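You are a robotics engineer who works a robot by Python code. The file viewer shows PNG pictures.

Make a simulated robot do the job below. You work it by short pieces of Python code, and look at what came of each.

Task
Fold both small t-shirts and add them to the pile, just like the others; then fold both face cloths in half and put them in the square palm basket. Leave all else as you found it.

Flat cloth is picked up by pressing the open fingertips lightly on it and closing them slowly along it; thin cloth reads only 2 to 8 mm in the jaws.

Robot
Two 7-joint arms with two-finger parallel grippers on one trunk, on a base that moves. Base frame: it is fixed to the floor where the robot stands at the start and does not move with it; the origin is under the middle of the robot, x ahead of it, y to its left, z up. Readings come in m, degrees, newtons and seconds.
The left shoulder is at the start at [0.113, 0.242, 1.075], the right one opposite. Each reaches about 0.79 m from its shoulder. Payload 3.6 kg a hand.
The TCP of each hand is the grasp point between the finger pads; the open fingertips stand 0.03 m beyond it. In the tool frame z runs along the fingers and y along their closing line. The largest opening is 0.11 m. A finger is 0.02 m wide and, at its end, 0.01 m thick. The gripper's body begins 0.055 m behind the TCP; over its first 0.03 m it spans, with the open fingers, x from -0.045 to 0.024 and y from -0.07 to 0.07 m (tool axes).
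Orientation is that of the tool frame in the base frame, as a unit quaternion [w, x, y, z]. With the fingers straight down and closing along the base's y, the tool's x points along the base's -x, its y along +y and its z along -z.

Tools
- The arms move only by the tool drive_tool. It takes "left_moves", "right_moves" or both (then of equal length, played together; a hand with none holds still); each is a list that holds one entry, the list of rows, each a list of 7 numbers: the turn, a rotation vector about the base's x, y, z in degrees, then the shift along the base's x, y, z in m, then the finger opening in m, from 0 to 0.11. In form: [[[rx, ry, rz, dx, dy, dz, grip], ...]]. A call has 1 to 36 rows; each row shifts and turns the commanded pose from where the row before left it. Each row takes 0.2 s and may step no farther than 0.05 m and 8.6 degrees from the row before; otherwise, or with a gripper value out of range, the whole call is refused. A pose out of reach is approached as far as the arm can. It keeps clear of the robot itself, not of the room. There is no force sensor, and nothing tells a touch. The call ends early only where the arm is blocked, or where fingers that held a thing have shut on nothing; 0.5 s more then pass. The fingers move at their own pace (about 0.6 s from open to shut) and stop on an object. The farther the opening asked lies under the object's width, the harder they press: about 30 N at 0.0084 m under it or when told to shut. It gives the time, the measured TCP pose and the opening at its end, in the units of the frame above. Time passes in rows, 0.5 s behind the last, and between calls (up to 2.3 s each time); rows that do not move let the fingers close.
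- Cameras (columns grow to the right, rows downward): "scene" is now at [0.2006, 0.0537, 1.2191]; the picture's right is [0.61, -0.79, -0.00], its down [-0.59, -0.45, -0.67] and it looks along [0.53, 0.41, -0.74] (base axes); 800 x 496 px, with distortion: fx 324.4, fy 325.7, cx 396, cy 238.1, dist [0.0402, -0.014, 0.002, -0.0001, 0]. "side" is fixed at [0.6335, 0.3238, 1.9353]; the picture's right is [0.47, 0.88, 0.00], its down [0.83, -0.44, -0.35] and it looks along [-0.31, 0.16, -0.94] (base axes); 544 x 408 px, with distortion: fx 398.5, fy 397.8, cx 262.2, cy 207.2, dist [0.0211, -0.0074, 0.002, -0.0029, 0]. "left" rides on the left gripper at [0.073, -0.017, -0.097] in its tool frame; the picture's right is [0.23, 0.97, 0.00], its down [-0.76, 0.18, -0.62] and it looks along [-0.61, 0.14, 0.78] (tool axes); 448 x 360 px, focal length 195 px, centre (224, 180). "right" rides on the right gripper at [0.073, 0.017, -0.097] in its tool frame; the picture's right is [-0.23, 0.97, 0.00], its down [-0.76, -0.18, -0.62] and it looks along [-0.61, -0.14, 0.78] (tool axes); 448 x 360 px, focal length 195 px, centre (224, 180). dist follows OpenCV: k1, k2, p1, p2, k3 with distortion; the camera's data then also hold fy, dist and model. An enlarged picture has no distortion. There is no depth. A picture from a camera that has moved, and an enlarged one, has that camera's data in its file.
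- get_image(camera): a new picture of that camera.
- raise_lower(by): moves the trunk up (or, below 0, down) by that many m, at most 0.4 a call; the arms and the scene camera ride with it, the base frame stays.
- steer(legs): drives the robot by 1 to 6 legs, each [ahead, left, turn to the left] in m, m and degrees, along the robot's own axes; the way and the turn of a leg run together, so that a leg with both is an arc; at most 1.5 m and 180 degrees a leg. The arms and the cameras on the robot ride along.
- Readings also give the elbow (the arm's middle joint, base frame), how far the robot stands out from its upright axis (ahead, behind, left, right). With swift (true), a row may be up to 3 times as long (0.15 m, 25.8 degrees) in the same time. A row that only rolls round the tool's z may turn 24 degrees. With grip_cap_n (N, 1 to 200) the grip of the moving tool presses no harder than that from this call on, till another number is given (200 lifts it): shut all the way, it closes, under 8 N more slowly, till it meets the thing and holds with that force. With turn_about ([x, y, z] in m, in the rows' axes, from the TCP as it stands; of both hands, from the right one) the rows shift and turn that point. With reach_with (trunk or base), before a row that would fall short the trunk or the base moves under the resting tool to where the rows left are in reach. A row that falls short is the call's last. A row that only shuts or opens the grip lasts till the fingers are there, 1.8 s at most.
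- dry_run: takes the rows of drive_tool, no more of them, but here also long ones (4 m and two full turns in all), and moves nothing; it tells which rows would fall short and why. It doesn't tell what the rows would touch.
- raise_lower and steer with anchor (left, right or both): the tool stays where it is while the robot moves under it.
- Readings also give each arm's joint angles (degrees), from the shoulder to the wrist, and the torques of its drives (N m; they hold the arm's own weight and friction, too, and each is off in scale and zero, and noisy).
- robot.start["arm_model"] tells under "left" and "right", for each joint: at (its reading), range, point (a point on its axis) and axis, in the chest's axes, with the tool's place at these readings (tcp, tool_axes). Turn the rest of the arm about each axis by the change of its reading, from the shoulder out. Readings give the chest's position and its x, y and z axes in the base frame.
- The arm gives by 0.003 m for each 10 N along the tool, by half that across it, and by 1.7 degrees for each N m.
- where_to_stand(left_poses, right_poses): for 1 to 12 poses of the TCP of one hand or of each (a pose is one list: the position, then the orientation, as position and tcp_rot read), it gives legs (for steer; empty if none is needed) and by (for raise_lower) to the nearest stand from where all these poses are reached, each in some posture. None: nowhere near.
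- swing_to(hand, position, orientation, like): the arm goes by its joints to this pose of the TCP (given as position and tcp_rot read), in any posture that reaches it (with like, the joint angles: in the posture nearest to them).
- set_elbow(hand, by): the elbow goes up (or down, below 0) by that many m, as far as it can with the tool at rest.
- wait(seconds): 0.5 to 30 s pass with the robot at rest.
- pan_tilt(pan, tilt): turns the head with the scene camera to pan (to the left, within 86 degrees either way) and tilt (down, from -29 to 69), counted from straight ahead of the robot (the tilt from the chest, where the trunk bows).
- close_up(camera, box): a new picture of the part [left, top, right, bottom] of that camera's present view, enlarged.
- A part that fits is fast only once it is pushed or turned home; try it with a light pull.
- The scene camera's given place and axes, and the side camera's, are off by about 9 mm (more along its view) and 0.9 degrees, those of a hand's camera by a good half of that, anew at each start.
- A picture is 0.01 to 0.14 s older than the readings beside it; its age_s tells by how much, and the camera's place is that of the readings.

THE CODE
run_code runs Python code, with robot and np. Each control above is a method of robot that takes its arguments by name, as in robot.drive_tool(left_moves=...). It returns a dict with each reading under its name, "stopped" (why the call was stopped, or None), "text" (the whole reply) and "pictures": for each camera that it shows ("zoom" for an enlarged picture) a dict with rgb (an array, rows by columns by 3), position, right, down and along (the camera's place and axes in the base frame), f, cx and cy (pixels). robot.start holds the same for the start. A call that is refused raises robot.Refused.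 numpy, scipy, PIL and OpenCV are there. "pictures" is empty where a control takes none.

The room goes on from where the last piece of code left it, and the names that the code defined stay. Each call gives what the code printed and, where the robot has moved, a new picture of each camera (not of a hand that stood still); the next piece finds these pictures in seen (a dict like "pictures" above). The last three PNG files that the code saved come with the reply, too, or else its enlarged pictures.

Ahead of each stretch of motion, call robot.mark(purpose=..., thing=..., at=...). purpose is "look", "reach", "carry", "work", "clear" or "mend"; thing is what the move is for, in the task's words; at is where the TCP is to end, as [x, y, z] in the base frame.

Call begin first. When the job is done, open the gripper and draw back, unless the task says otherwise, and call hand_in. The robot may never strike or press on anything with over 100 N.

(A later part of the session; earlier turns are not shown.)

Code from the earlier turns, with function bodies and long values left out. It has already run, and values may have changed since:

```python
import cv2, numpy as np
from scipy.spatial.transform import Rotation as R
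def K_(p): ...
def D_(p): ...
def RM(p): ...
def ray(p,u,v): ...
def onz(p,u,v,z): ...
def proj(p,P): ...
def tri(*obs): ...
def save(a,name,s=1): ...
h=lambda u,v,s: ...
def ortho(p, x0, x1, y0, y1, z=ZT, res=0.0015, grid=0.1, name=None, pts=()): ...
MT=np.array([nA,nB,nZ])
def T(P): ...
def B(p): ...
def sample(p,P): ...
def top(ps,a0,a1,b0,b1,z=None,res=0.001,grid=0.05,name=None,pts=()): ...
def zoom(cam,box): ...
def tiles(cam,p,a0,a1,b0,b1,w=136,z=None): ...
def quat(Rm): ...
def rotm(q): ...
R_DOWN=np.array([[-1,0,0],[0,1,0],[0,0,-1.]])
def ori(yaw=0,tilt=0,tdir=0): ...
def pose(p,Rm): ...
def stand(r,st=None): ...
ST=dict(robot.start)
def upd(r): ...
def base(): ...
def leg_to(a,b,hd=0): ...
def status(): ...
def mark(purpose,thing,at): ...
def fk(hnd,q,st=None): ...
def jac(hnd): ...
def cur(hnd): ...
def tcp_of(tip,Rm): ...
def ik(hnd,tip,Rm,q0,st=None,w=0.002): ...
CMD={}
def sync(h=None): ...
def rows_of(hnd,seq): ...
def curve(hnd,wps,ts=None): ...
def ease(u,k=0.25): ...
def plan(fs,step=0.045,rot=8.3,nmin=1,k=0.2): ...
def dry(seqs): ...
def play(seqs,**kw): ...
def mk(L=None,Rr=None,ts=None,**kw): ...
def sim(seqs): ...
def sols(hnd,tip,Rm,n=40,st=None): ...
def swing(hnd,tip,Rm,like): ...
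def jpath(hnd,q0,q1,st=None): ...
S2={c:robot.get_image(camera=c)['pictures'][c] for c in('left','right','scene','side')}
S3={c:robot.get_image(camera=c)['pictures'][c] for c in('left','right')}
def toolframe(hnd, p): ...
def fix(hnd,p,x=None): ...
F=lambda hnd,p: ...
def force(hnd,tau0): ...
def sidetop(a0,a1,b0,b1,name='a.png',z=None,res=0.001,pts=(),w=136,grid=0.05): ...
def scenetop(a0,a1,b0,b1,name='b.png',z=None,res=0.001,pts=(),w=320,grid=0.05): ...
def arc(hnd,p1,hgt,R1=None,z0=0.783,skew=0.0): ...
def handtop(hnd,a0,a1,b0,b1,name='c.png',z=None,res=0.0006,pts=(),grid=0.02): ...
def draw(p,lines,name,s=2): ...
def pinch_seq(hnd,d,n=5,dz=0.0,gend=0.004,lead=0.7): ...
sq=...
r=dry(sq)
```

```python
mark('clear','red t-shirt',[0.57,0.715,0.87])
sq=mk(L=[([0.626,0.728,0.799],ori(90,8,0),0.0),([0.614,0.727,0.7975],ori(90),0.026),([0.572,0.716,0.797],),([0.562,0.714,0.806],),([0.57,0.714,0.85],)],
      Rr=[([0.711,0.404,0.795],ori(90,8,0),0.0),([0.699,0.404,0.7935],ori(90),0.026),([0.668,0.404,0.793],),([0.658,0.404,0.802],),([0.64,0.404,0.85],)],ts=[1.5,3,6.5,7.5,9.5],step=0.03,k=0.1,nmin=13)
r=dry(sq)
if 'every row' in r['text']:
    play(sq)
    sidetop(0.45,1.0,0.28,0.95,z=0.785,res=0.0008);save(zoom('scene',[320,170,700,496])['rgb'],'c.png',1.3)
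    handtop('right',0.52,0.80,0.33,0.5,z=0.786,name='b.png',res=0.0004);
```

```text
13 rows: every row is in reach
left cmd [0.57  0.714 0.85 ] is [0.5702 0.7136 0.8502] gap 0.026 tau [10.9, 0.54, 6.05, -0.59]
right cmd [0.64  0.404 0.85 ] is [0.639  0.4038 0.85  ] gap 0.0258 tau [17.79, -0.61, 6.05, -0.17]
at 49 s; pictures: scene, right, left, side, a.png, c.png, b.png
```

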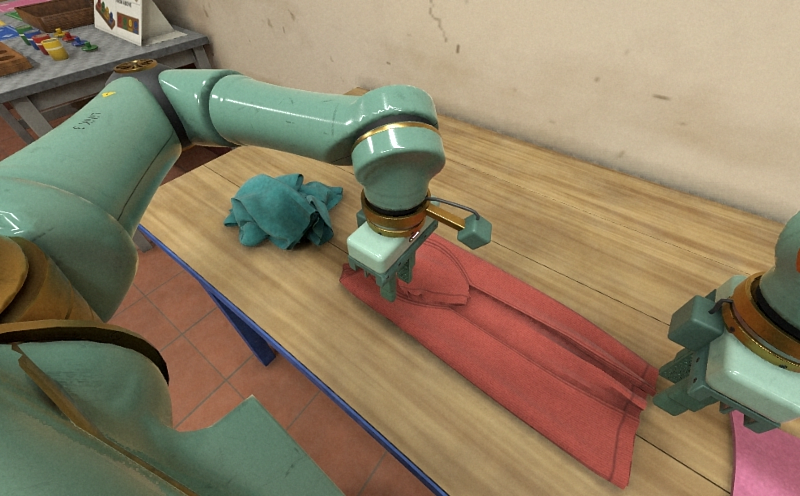

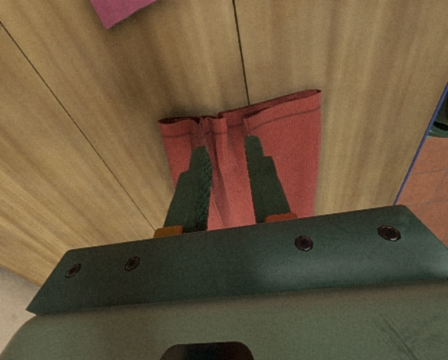

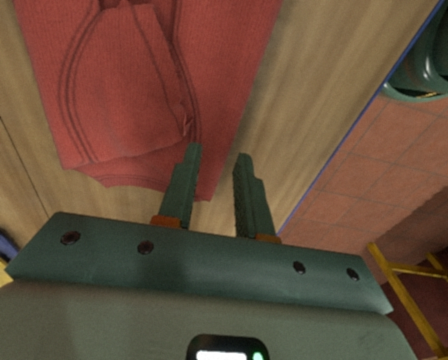

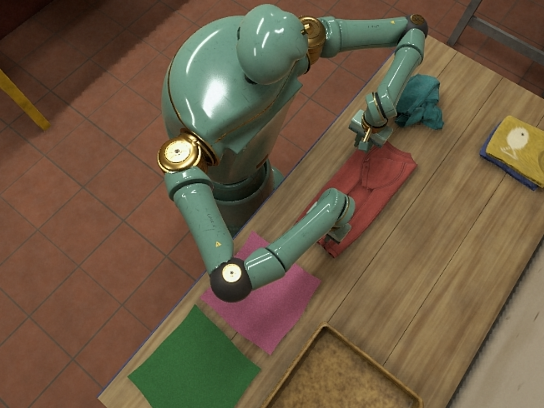

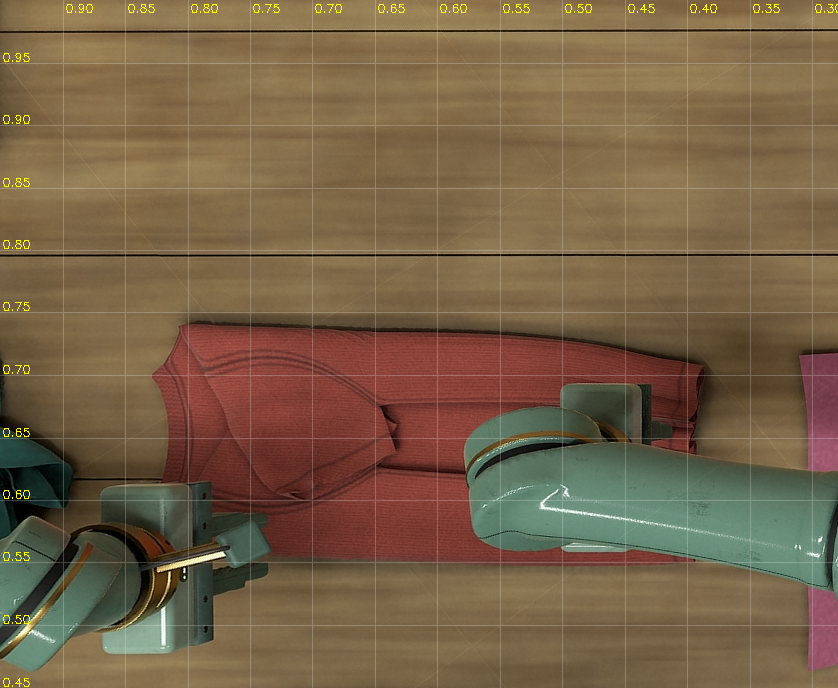

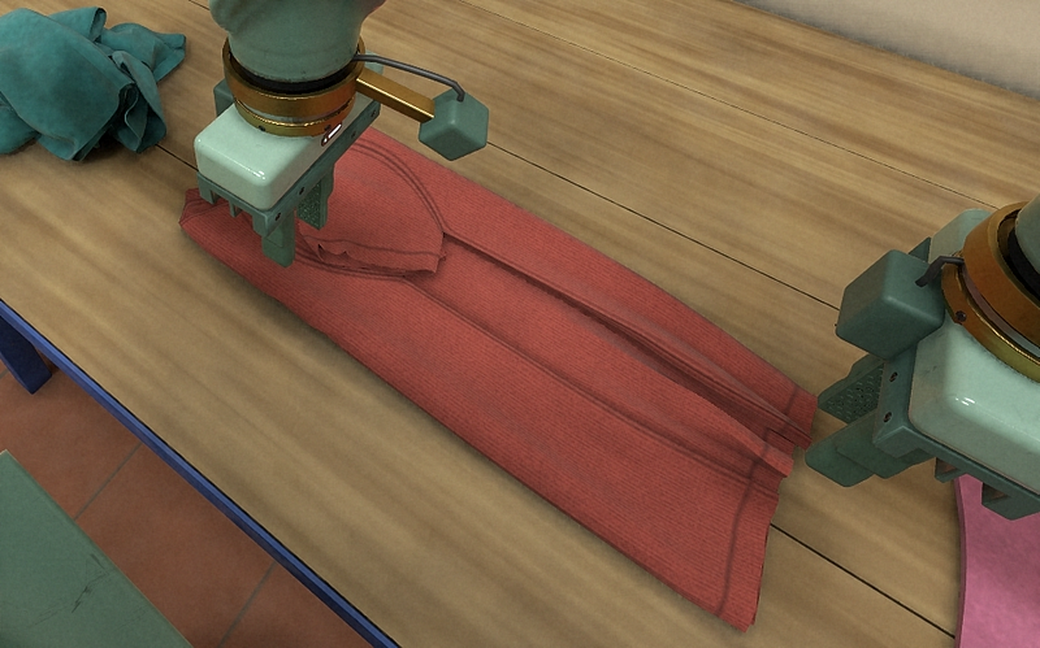

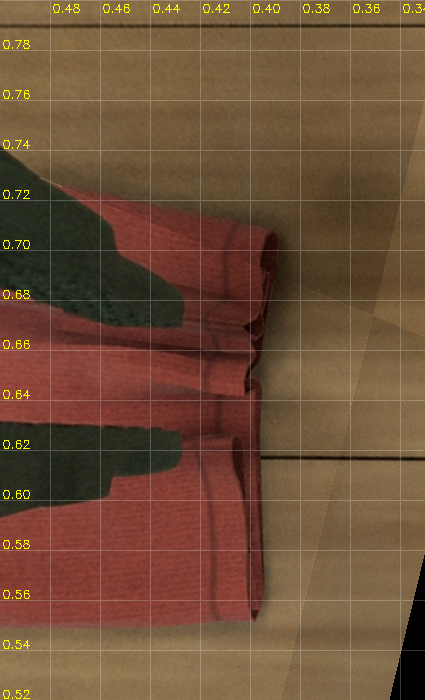

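```python
def st_at(a,b,hd=0,dz=0):
    s=dict(ST); b0=base(); Rz=R.from_euler('z',hd-b0[2],degrees=True).as_matrix()
    s['chest position']=B([a,b,0])+Rz@(np.array(ST['chest position'])-B([b0[0],b0[1],0]))+[0,0,dz]
    s['chest axes']=np.array(ST['chest axes'])@Rz.T; return s
def ori2(yaw,ta=0,tb=0):
    """tips lean by ta toward +a and tb toward +b"""
    return MT.T@R.from_rotvec(np.radians([tb,-ta,0])).as_matrix()@R.from_euler('z',yaw,degrees=True).as_matrix()@R_DOWN
def chk(hnd,tip,Rm,st=None,q0=None):
    q,e=ik(hnd,tip,Rm,np.array(ST[hnd+'_joint angles'],float) if q0 is None else np.array(q0,float),st); print(hnd,tip,q.round(0),'err',round(e,2),'elbow',T(fk(hnd,q,st)[2][3]).round(2)); return q
sq=mk(L=[([0.66,0.58,0.87],ori2(135,-3),0.032),([0.696,0.43,0.83],ori2(180,-6),),([0.696,0.412,0.80],)],Rr=[([0.59,0.41,0.85],ori2(45,4),0.032),([0.566,0.415,0.83],ori2(0,8),),([0.565,0.417,0.80],)],ts=[5,10,11.3])
dry(sq);sim(sq)
for bb in(0.62,0.66,0.70):
    s=st_at(0.1765,bb);print(bb)
    for tb in(0,-20):
        chk('left',[0.72,0.776,0.805],ori2(180,-6,tb),s,[100,30,-90,110,-130,110,20]);chk('right',[0.565,0.776,0.805],ori2(0,8,tb),s,[100,0,-90,110,110,-100,140])
```

```text
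16 rows: every row is in reach
left 3 [  97.   41.  -79.  122. -133.  122.  -31.] 0.0 elbow [0.55 0.94 1.05]
left 7 [  97.   20.  -77.  100. -138.  128.   -5.] 0.0 elbow [0.6  0.83 1.04]
left 11 [  93.   -3.  -75.   71. -147.  128.   19.] 0.0 elbow [0.6  0.71 1.02]
left 15 [  89.  -10.  -75.   60. -150.  123.   26.] 0.0 elbow [0.58 0.67 1.  ]
right 3 [ 115.   33. -102.  121.  121.  -96.   44.] 0.0 elbow [0.56 0.12 1.12]
right 7 [ 121.   31. -107.  129.  117.  -89.   82.] 0.0 elbow [0.56 0.13 1.14]
right 11 [ 123.   29. -112.  134.  109.  -84.  120.] 0.0 elbow [0.56 0.14 1.15]
right 15 [ 119.   26. -116.  133.  101.  -82.  131.] 0.0 elbow [0.57 0.15 1.13]
0.62
left [0.72, 0.776, 0.805] [  98.   33.  -88.   91. -127.  111.   23.] err 0.0 elbow [0.57 1.01 1.04]
right [0.565, 0.776, 0.805] [ 101.  -16.  -96.   89.  112. -106.  139.] err 0.0 elbow [0.58 0.49 1.05]
left [0.72, 0.776, 0.805] [  87.   42.  -76.   93. -115.   98.   19.] err 0.0 elbow [0.53 1.05 1.  ]
right [0.565, 0.776, 0.805] [  92.  -21.  -90.   80.  124. -137.  151.] err 3.28 elbow [0.56 0.52 1.01]
0.66
left [0.72, 0.776, 0.805] [  97.   27.  -88.   88. -128.  111.   26.] err 0.0 elbow [0.58 1.02 1.04]
right [0.565, 0.776, 0.805] [ 102.   -9.  -97.   99.  111. -105.  141.] err 0.0 elbow [0.59 0.49 1.05]
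left [0.72, 0.776, 0.805] [  87.   37.  -76.   92. -117.   98.   23.] err 0.0 elbow [0.55 1.07 1.  ]
right [0.565, 0.776, 0.805] [  91.  -21.  -90.   81.  133. -149.  161.] err 0.32 elbow [0.56 0.56 1.  ]
0.7
left [0.72, 0.776, 0.805] [  97.   20.  -88.   84. -128.  112.   28.] err 0.0 elbow [0.59 1.02 1.03]
right [0.565, 0.776, 0.805] [ 102.   -1.  -97.  108.  111. -105.  143.] err 0.0 elbow [0.6  0.5  1.06]
left [0.72, 0.776, 0.805] [  87.   31.  -75.   90. -120.   98.   27.] err 0.0 elbow [0.56 1.08 0.99]
right [0.565, 0.776, 0.805] [ 110.  -17. -105.   90.  131. -116.  144.] err 0.0 elbow [0.58 0.58 1.09]
at 49 s; pictures: scene, side
```

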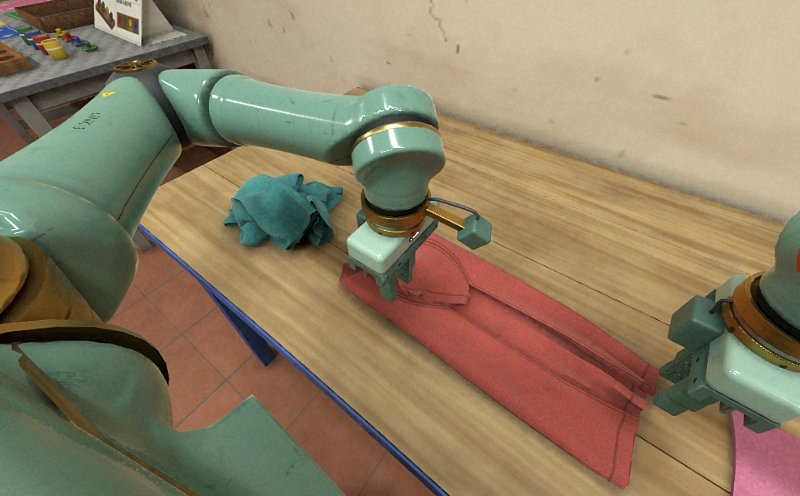

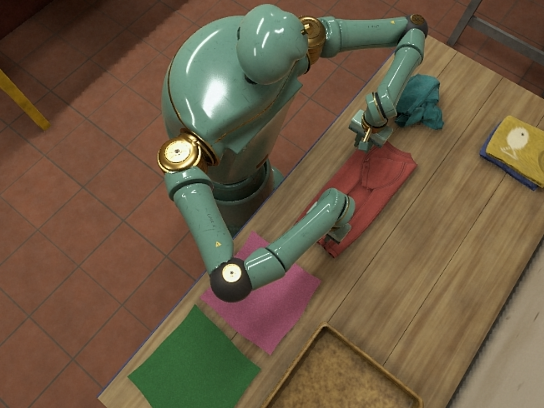

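```python
mark('reach','red t-shirt, hem corners',[0.696,0.412,0.83])
play(sq);status()
handtop('left',0.62,0.78,0.35,0.5,z=0.787,name='a.png',res=0.0003,pts=[(0.696,0.396),(0.696,0.428)]);handtop('right',0.5,0.66,0.35,0.5,z=0.787,name='b.png',res=0.0003,pts=[(0.565,0.401),(0.565,0.433)]);
```

```text
left cmd [0.696 0.412 0.8  ] is [0.6966 0.4113 0.8004] gap 0.0319 tau [16.25, -1.27, 6.45, 1.39]
right cmd [0.565 0.417 0.8  ] is [0.5643 0.4169 0.7998] gap 0.0318 tau [15.27, 0.67, 4.94, 0.09]
t 52.8 base [ 0.1765  0.5131 -0.7   ] chest [0.2716 0.514  1.0803]
left tcp [0.6998 0.411  0.8302] tip [0.6966 0.4113 0.8004] z [-0.11  0.01 -0.99] y [-0.   -1.   -0.01] gap 0.0319
   q [92.5, -10.2, -81.4, 58.8, -140.0, 117.4, 29.5] tau [16.25, -1.27, 6.45, 1.39, 0.12, 0.14, 0.08] elbow [0.589 0.668 1.014]
right tcp [0.5601 0.4169 0.8295] tip [0.5643 0.4169 0.7998] z [ 0.14 -0.   -0.99] y [ 0.  1. -0.] gap 0.0318
   q [119.4, 25.8, -116.7, 133.3, 100.8, -81.5, 131.0] tau [15.27, 0.67, 4.94, 0.09, -0.1, -0.03, 0.01] elbow [0.57  0.156 1.135]
at 53 s; pictures: scene, right, left, side, a.png, b.png
```

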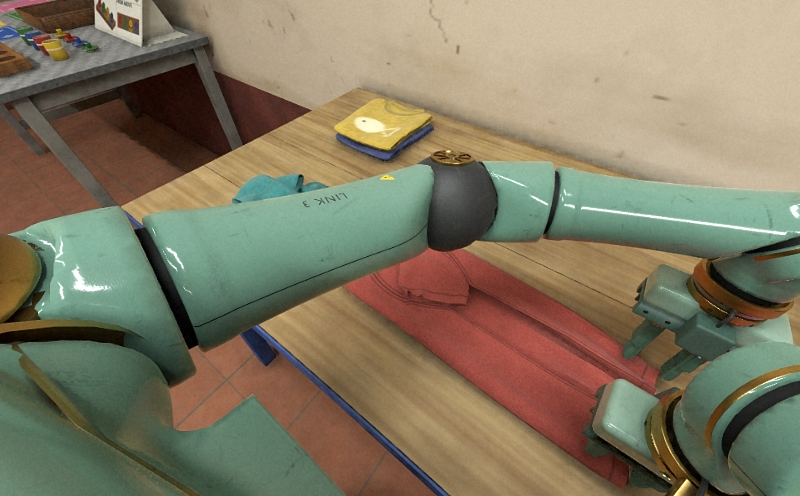

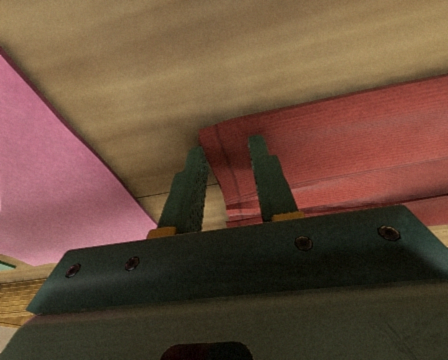

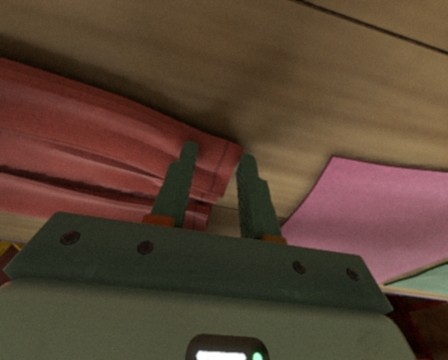

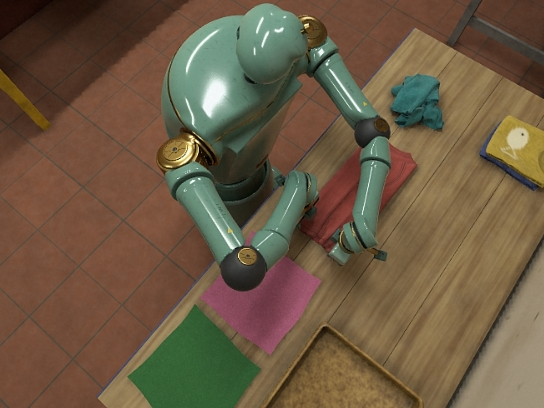

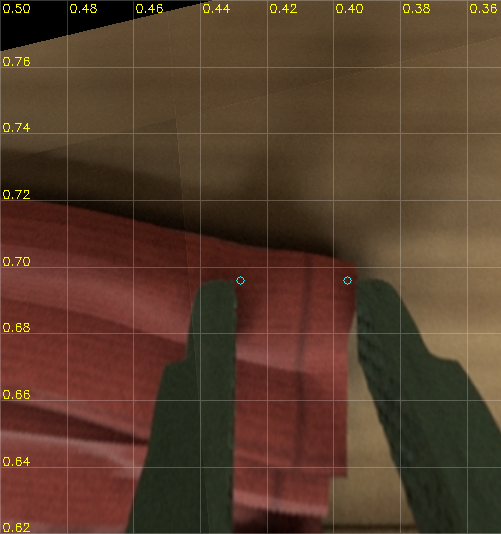

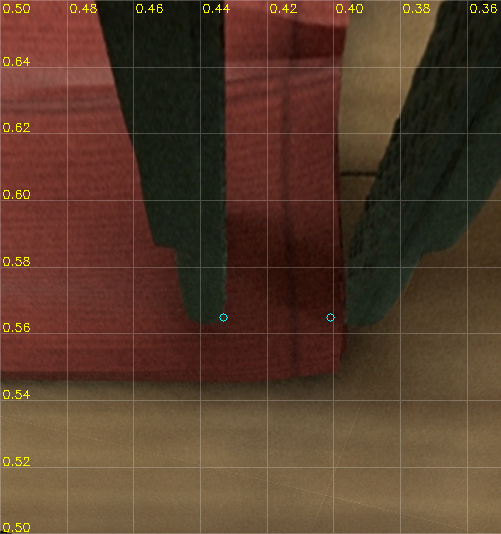

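```python
mark('work','red t-shirt, pinch the hem corners',[0.695,0.429,0.812])
sq=mk(L=[([0.695,0.416,0.781],)],Rr=[([0.563,0.422,0.781],)],step=0.008)
play(sq)
play({'left':pinch_seq('left',[0,1],gend=0.006,lead=0.9),'right':pinch_seq('right',[0,1],gend=0.006,lead=0.9)})
save(zoom('left',[130,50,330,210])['rgb'],'b.png',1.5);save(zoom('right',[130,50,330,210])['rgb'],'c.png',1.5);sidetop(0.45,0.85,0.28,0.95,z=0.785,res=0.0008);
```

```text
left cmd [0.695 0.416 0.781] is [0.695  0.4147 0.7846] gap 0.0319 tau [13.85, -1.2, 4.1, 1.03]
right cmd [0.563 0.422 0.781] is [0.5624 0.4214 0.7847] gap 0.0318 tau [12.34, -0.69, 3.59, 0.64]
left cmd [0.695 0.429 0.781] is [0.6952 0.4279 0.7848] gap 0.004 tau [13.63, -0.84, 4.05, 0.78]
right cmd [0.563 0.435 0.781] is [0.5614 0.4348 0.7846] gap 0.0029 tau [12.98, -0.8, 3.62, 0.07]
at 60 s; pictures: scene, right, left, side, b.png, c.png, a.png
```

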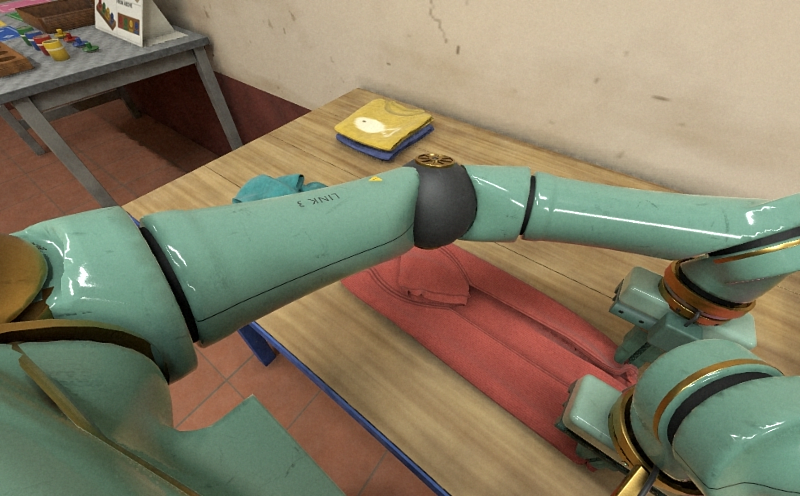

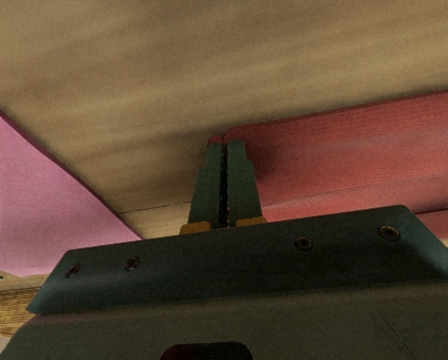

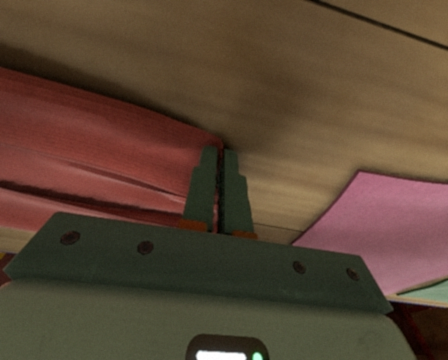

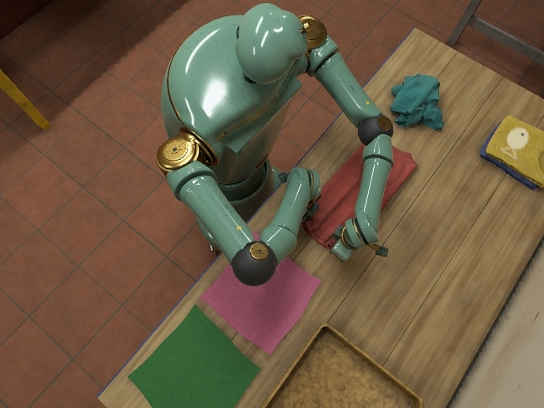

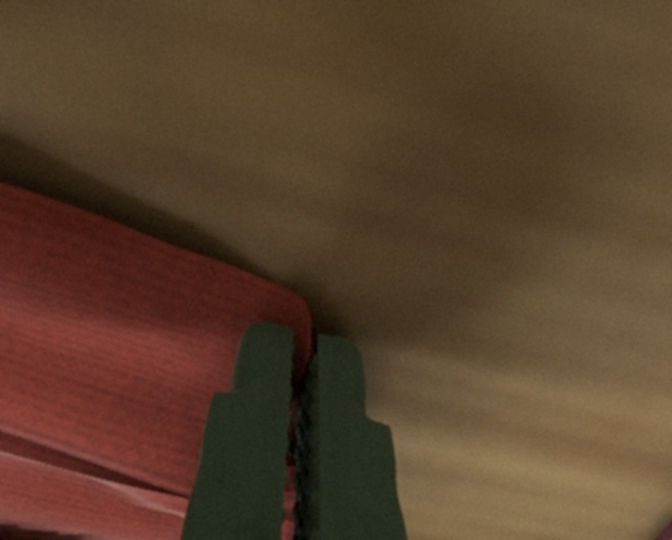

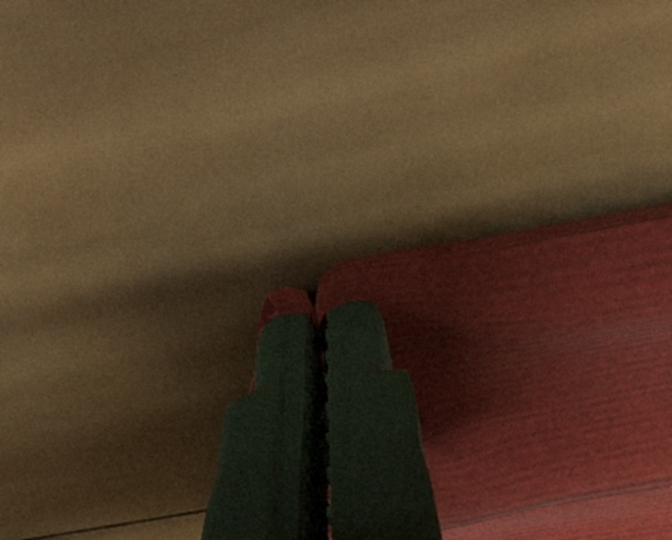

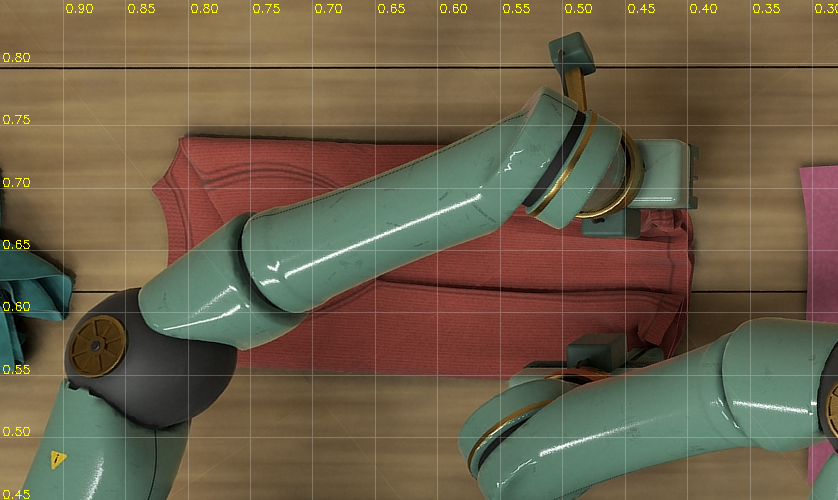

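```python
mark('work','red t-shirt, fold the hem up to the collar',[0.72,0.77,0.835])
sq=mk(L=[([0.704,0.435,0.815],),([0.717,0.465,0.868],),([0.721,0.52,0.912],)],Rr=[([0.563,0.44,0.815],),([0.563,0.468,0.868],),([0.563,0.521,0.912],)],step=0.03)
r=dry(sq)
if 'every row' in r['text']:
    play(sq)
    save(zoom('side',[270,130,430,270])['rgb'],'a.png',1.8);save(zoom('scene',[400,180,760,460])['rgb'],'b.png',1.2)
```

```text
8 rows: every row is in reach
left cmd [0.721 0.52  0.912] is [0.7217 0.5205 0.9125] gap 0.0039 tau [18.27, -0.4, 6.71, -0.11]
right cmd [0.563 0.521 0.912] is [0.5621 0.521  0.9125] gap 0.0029 tau [16.18, 2.29, 5.25, -1.62]
at 62 s; pictures: scene, right, left, side, a.png, b.png
```

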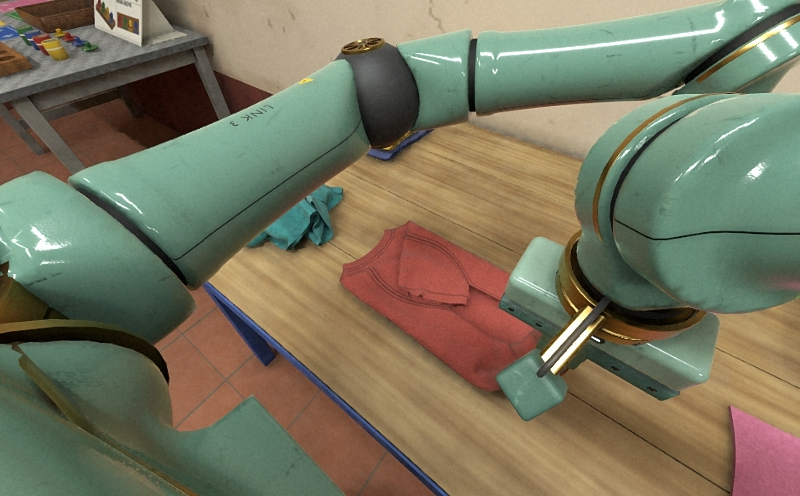

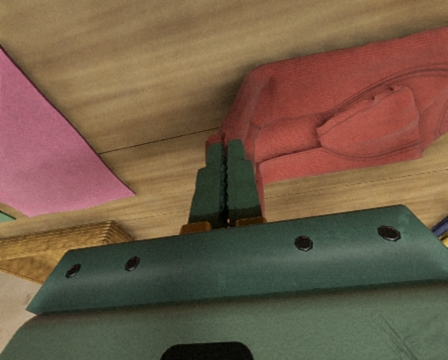

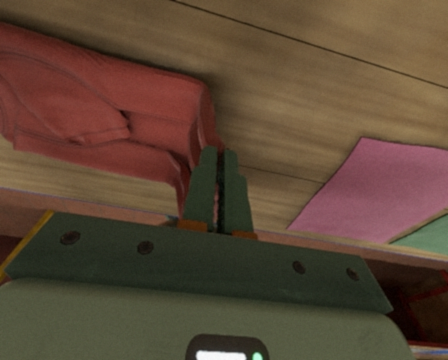

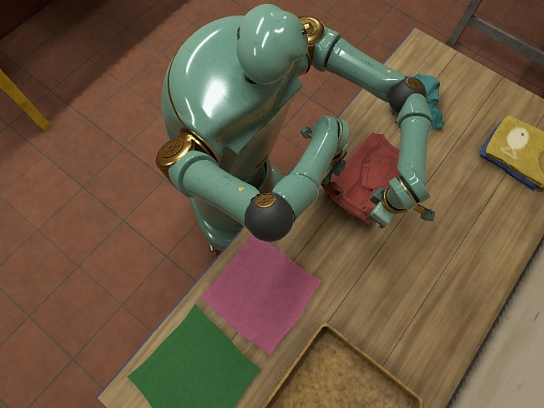

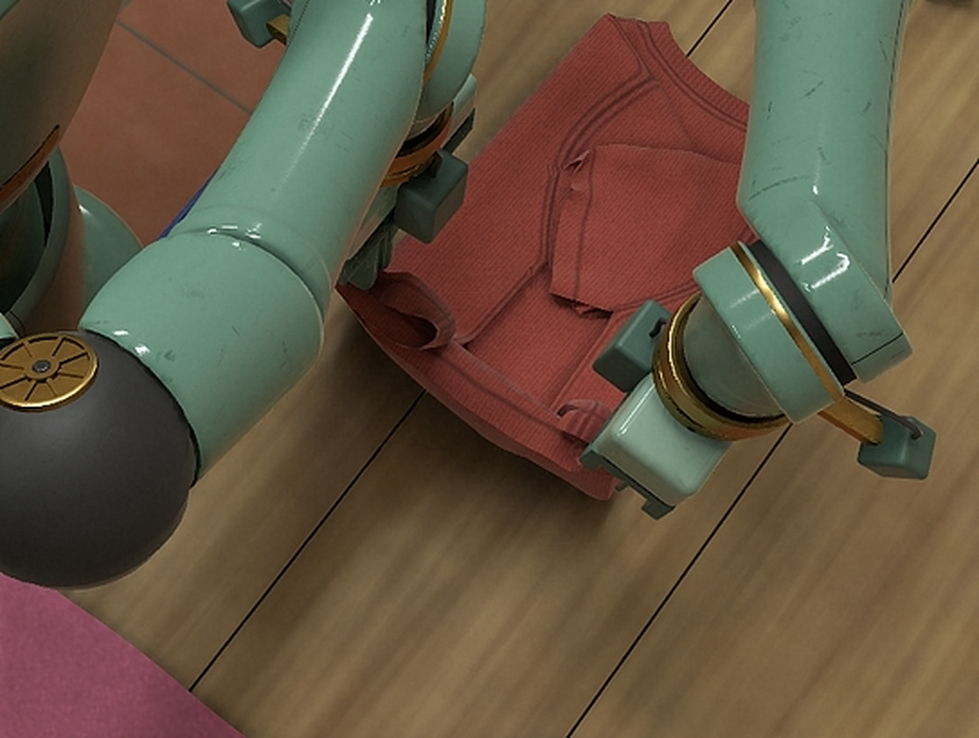

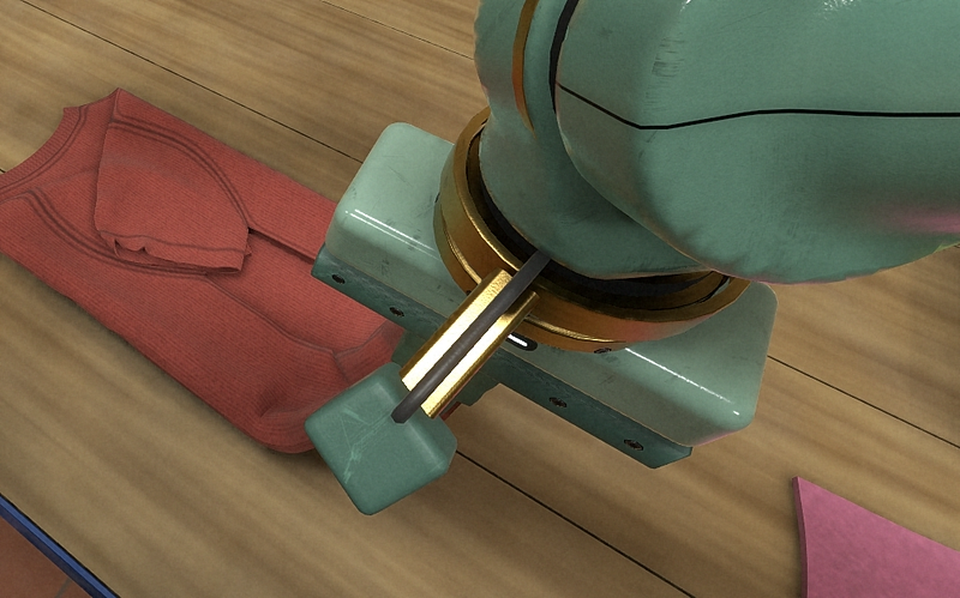

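```python
def drive(legs,**kw):
    b0=base();C0={hh:list(CMD[hh]) for hh in CMD}
    r=upd(robot.steer(legs=legs,**kw)); sync(); print('base',base()); return r
drive([leg_to(0.1765,0.665,-0.7)])
print(CMD['left'][0],CMD['right'][0])
sq=mk(L=[([0.722,0.73,0.878],),([0.722,0.768,0.825],),([0.722,0.772,0.808],ori2(180,-6,-10))],Rr=[([0.563,0.73,0.878],),([0.563,0.772,0.825],),([0.563,0.776,0.808],ori2(0,8,-10))],step=0.03)
r=dry(sq)
if 'every row' in r['text']:
    play(sq)
    sidetop(0.45,0.85,0.5,0.95,z=0.792,res=0.0006);save(zoom('left',[0,0,448,250])['rgb'],'b.png',2);save(zoom('right',[0,0,448,250])['rgb'],'c.png',2)
```

```text
base [ 0.1765  0.667  -0.9   ]
[0.7218 0.67   0.9126] [0.5628 0.6705 0.9119]
10 rows: every row is in reach
left cmd [0.722 0.772 0.808] is [0.7227 0.7722 0.8085] gap 0.0039 tau [15.77, 0.48, 7.33, 1.7]
right cmd [0.563 0.776 0.808] is [0.5626 0.7762 0.808 ] gap 0.0029 tau [15.55, 4.16, 5.35, -0.87]
at 67 s; pictures: scene, right, left, side, a.png, b.png, c.png
```

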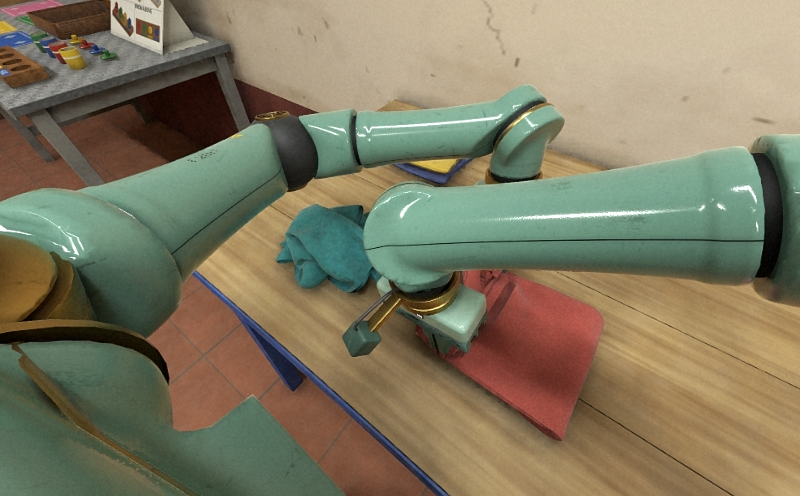

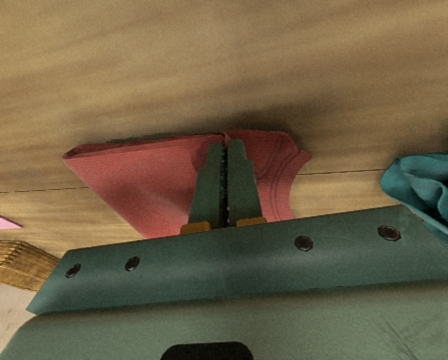

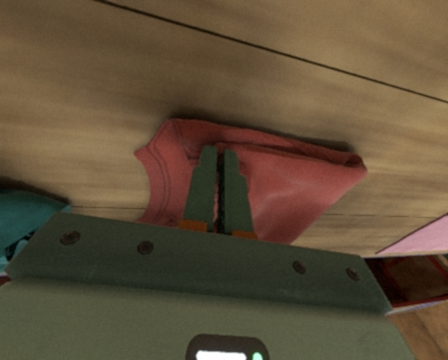

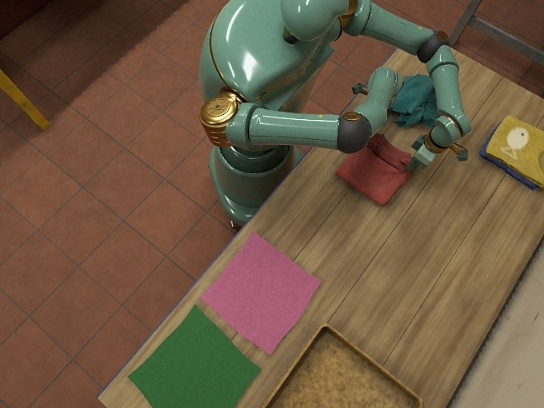

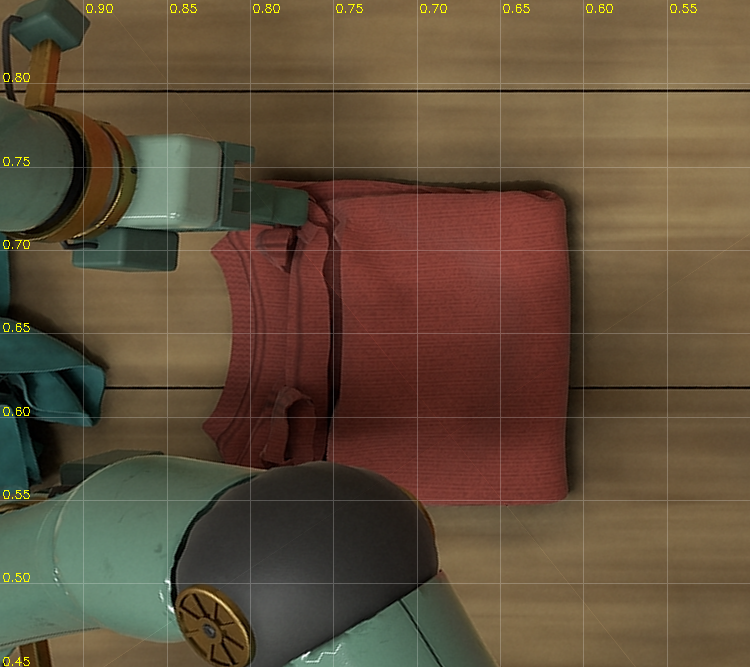

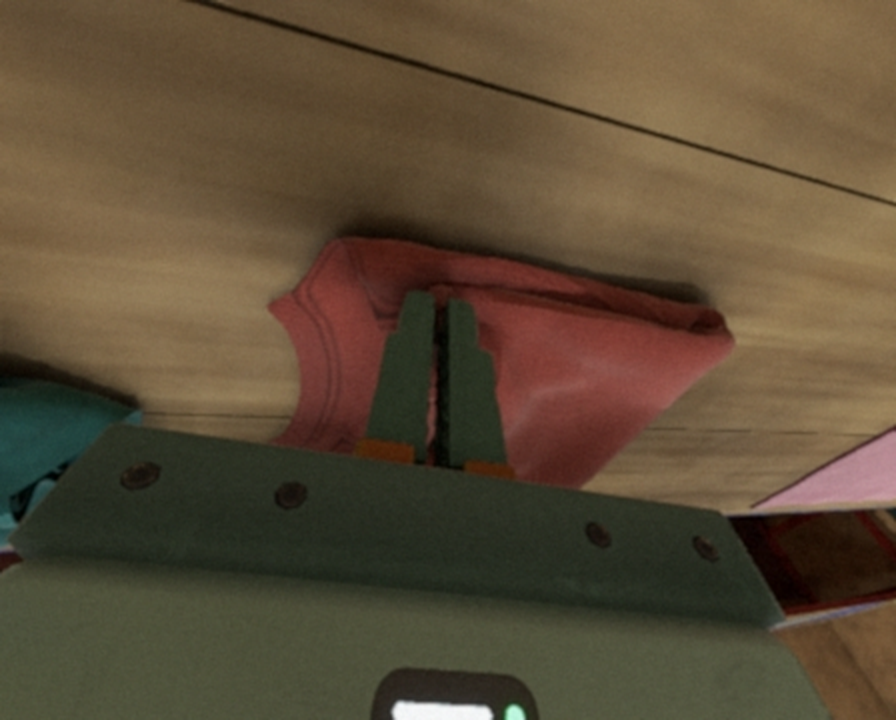

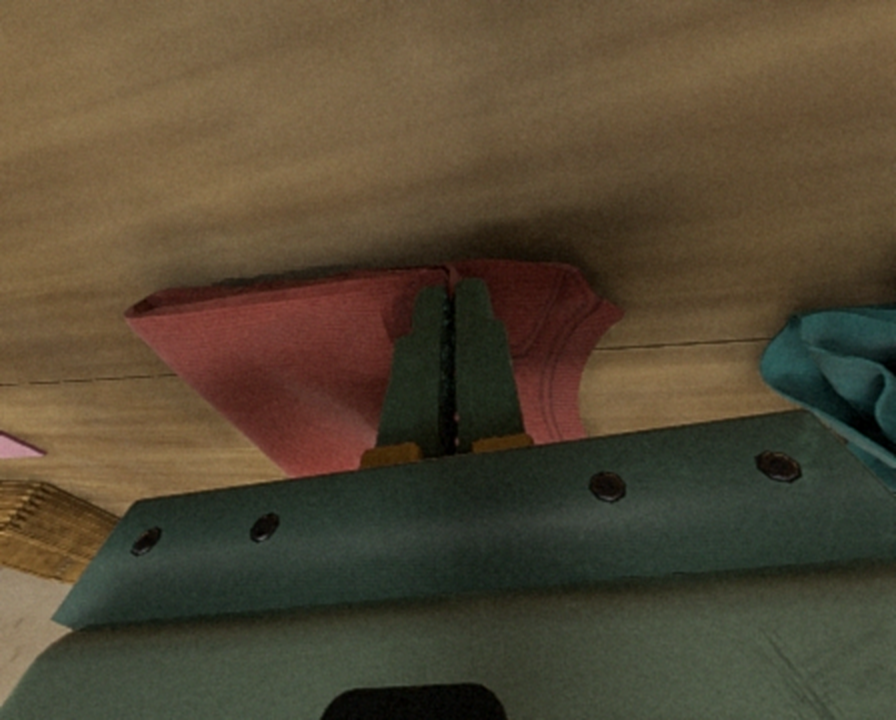

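```python
mark('work','red t-shirt, smooth the hem',[0.705,0.825,0.84])
RL,RR=ori2(180,-7,0),ori2(0,8,0)
sq=mk(L=[([0.722,0.776,0.811],None,0.022),([0.716,0.768,0.835],RL,0.022),([0.708,0.735,0.828],None,0.0),([0.707,0.733,0.805],),([0.707,0.77,0.803],),([0.707,0.818,0.802],),([0.712,0.826,0.85],None,0.03)],
      Rr=[([0.563,0.78,0.811],None,0.022),([0.568,0.772,0.835],RR,0.022),([0.576,0.735,0.828],None,0.0),([0.577,0.733,0.805],),([0.577,0.77,0.803],),([0.577,0.818,0.802],),([0.574,0.80,0.85],None,0.03)],ts=[2,3.5,5.2,6.6,9,12,14],step=0.03,k=0.08,nmin=19)
r=dry(sq)
if 'every row' in r['text']:
    play(sq)
    sidetop(0.45,0.85,0.5,0.95,z=0.792,res=0.0006);save(zoom('left',[100,30,400,250])['rgb'],'b.png',2);save(zoom('right',[40,30,340,250])['rgb'],'c.png',2)
```

```text
19 rows: every row is in reach
left cmd [0.712 0.826 0.85 ] is [0.7115 0.8259 0.8502] gap 0.0304 tau [16.48, 0.46, 7.11, 0.37]
right cmd [0.574 0.8   0.85 ] is [0.5737 0.8003 0.851 ] gap 0.0304 tau [16.32, 3.64, 6.15, -1.45]
at 71 s; pictures: scene, right, left, side, a.png, b.png, c.png
```

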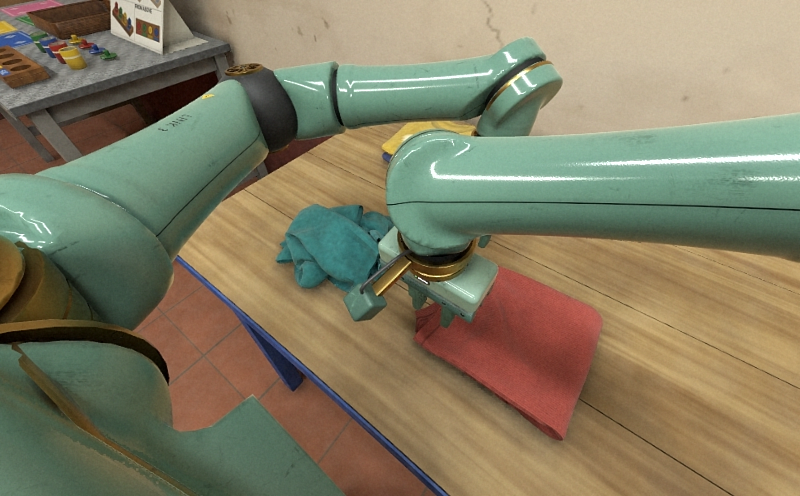

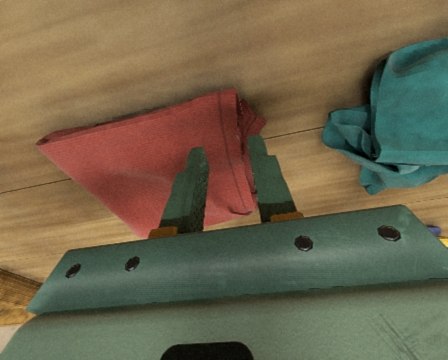

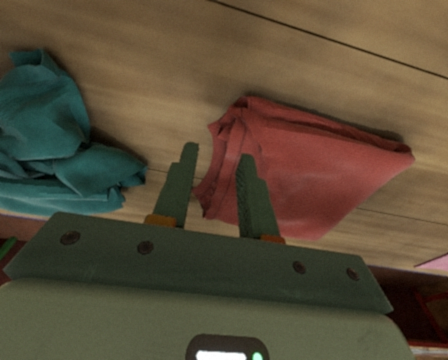

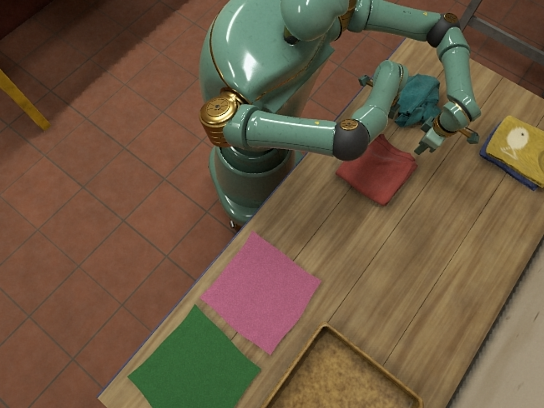

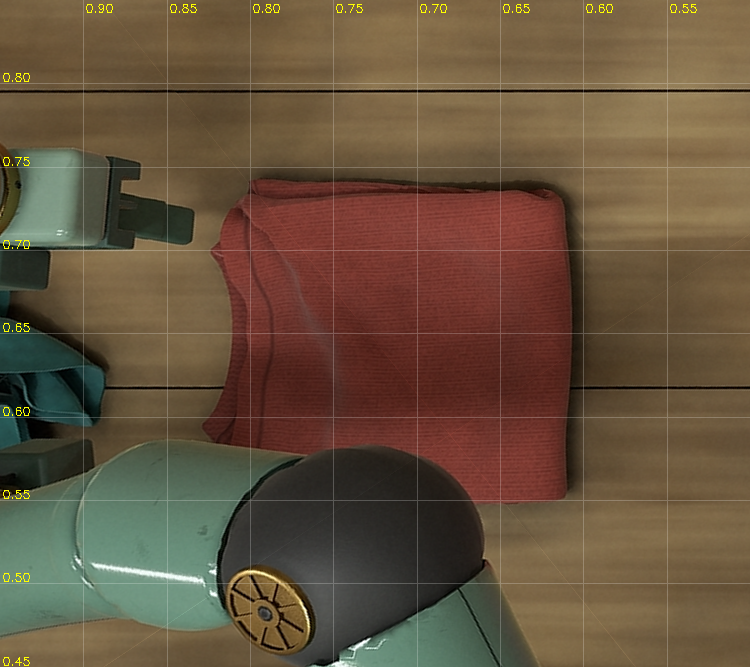

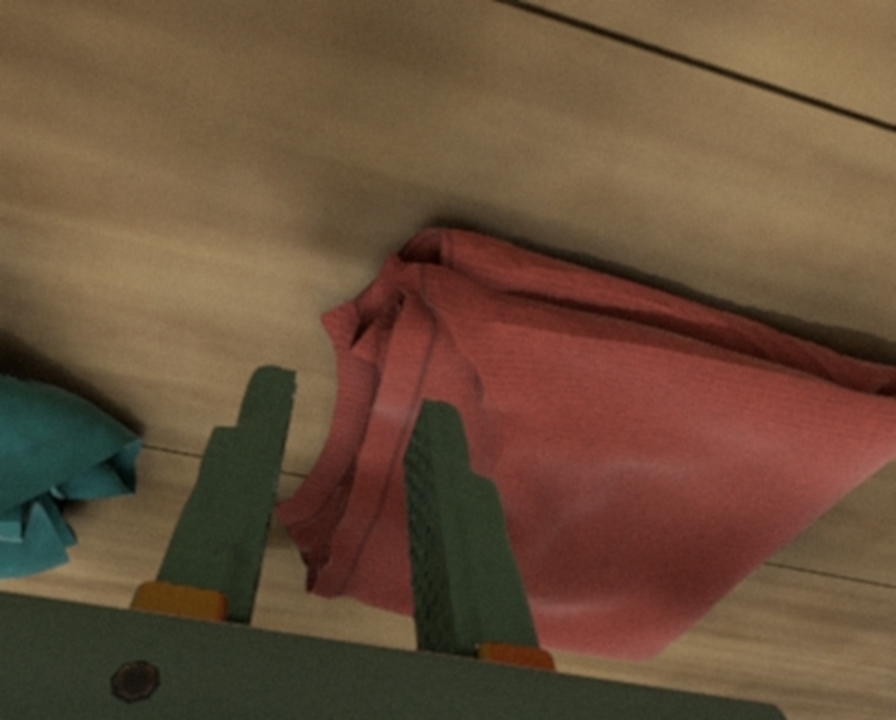

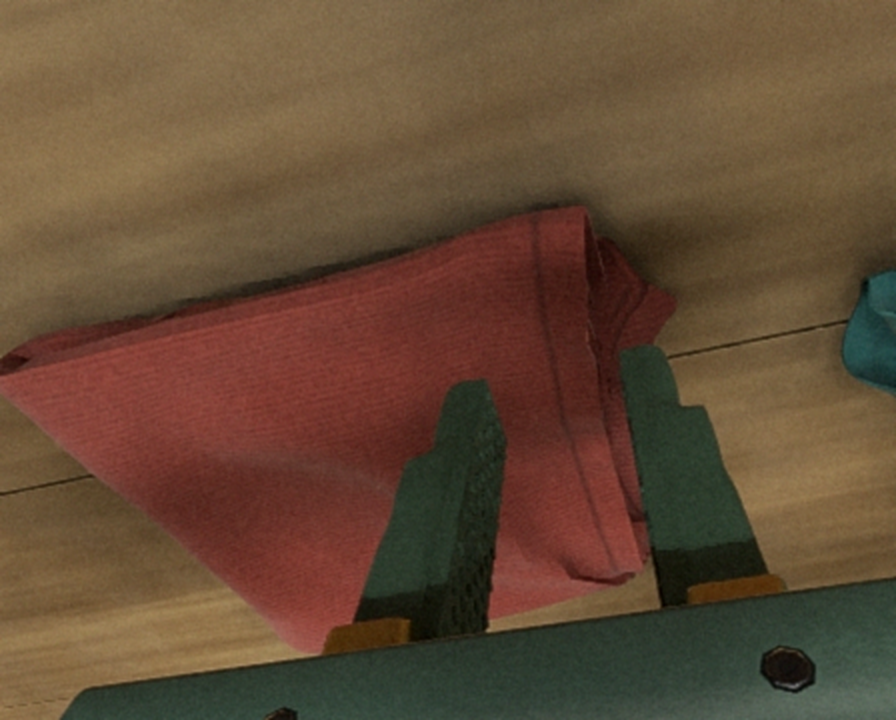

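```python
S4={c:robot.get_image(camera=c)['pictures'][c] for c in('left','right','scene','side')}
zs=zoom('scene',[440,250,640,450]);save(zs['rgb'],'a.png',1.3)
zl=zoom('left',[330,110,440,200]);save(zl['rgb'],'b.png',1.5)
print('table leg foot',T(onz(S4['scene'],296,388,0.0)),T(onz(S3 and S2['scene'],268,362,0.0)))
qL=np.array(ST['left_joint angles']);qR=np.array(ST['right_joint angles'])
for bb in(0.5,0.55,0.6):
    s=st_at(0.1765,bb);print('base',bb)
    q1=chk('left',[0.722,0.625,0.80],ori2(180,-4,40),s,[95,0,-85,80,-130,120,25]);q2=chk('right',[0.565,0.625,0.80],ori2(0,4,40),s,[110,20,-100,120,105,-90,130])
    q1=chk('left',[0.722,0.72,1.02],ori2(180,-4,15),s,q1);q2=chk('right',[0.565,0.72,1.02],ori2(0,4,15),s,q2)
s=st_at(0.235,1.0,4)
for tip,t in(([1.04,1.0],55),([0.96,0.95],55),([0.885,0.83],50),([0.72,1.06],25)):
    chk('left',[tip[0],1.135,tip[1]],ori2(270,t,-3),s,[100,20,-85,80,-130,90,110]);chk('right',[tip[0],0.978,tip[1]],ori2(90,t,3),s,[100,10,-90,80,110,-80,30])
```

```text
table leg foot [0.4804 1.2352 0.    ] [0.4808 1.2404 0.    ]
base 0.5
left [0.722, 0.625, 0.8] [ 108.    1. -116.   70. -139.  133.   18.] err 0.0 elbow [0.6  0.72 1.08]
right [0.565, 0.625, 0.8] [ 85.  17. -92. 118.  73. -63. 123.] err 0.0 elbow [0.58 0.2  0.97]
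left [0.722, 0.72, 1.02] [ 133.   31. -103.   86. -125.  139.   -1.] err 0.0 elbow [0.54 0.88 1.2 ]
right [0.565, 0.72, 1.02] [ 125.  -18.  -79.   77.  134. -102.  129.] err 0.0 elbow [0.56 0.38 1.18]
base 0.55
left [0.722, 0.625, 0.8] [ 106.   -9. -116.   59. -138.  135.   15.] err 0.0 elbow [0.6  0.72 1.07]
right [0.565, 0.625, 0.8] [ 85.  26. -92. 124.  74. -61. 119.] err 0.0 elbow [0.57 0.19 0.97]
left [0.722, 0.72, 1.02] [ 131.   24. -100.   82. -126.  140.    2.] err 0.0 elbow [0.56 0.89 1.2 ]
right [0.565, 0.72, 1.02] [128.  -8. -82.  89. 136. -97. 129.] err 0.0 elbow [0.57 0.38 1.2 ]
base 0.6
left [0.722, 0.625, 0.8] [ 104.  -20. -118.   43. -139.  138.    8.] err 0.0 elbow [0.57 0.71 1.05]
right [0.565, 0.625, 0.8] [ 86.  36. -93. 130.  76. -58. 113.] err 0.0 elbow [0.54 0.19 0.98]
left [0.722, 0.72, 1.02] [ 129.   16.  -96.   77. -128.  143.    4.] err 0.0 elbow [0.57 0.9  1.19]
right [0.565, 0.72, 1.02] [131.   2. -85. 100. 137. -92. 128.] err 0.0 elbow [0.57 0.38 1.21]
left [1.04, 1.135, 1.0] [ 106.   15.  -81.   64. -152.   69.  124.] err 0.0 elbow [0.64 1.32 1.08]
right [1.04, 0.978, 1.0] [116.  13. -99.  66.  72. -69.   0.] err 0.0 elbow [0.67 0.75 1.13]
left [0.96, 1.135, 0.95] [ 105.   27.  -89.   92. -162.   76.  141.] err 0.0 elbow [0.61 1.38 1.07]
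right [0.96, 0.978, 0.95] [112.  21. -99.  92.  65. -84.  21.] err 0.0 elbow [0.67 0.7  1.11]
left [0.885, 1.135, 0.83] [ 112.   27. -117.  104. -162.   68.  170.] err 0.84 elbow [0.61 1.38 1.1 ]
right [0.885, 0.978, 0.83] [ 101.   23. -104.  104.   57.  -90.   37.] err 0.0 elbow [0.67 0.69 1.05]
left [0.72, 1.135, 1.06] [ 127.   35.  -77.  117. -127.  119.  129.] err 0.0 elbow [0.57 1.42 1.18]
right [0.72, 0.978, 1.06] [ 140.   25.  -92.  114.  133. -106.   37.] err 0.0 elbow [0.61 0.68 1.25]
at 71 s; pictures: a.png, b.png
```

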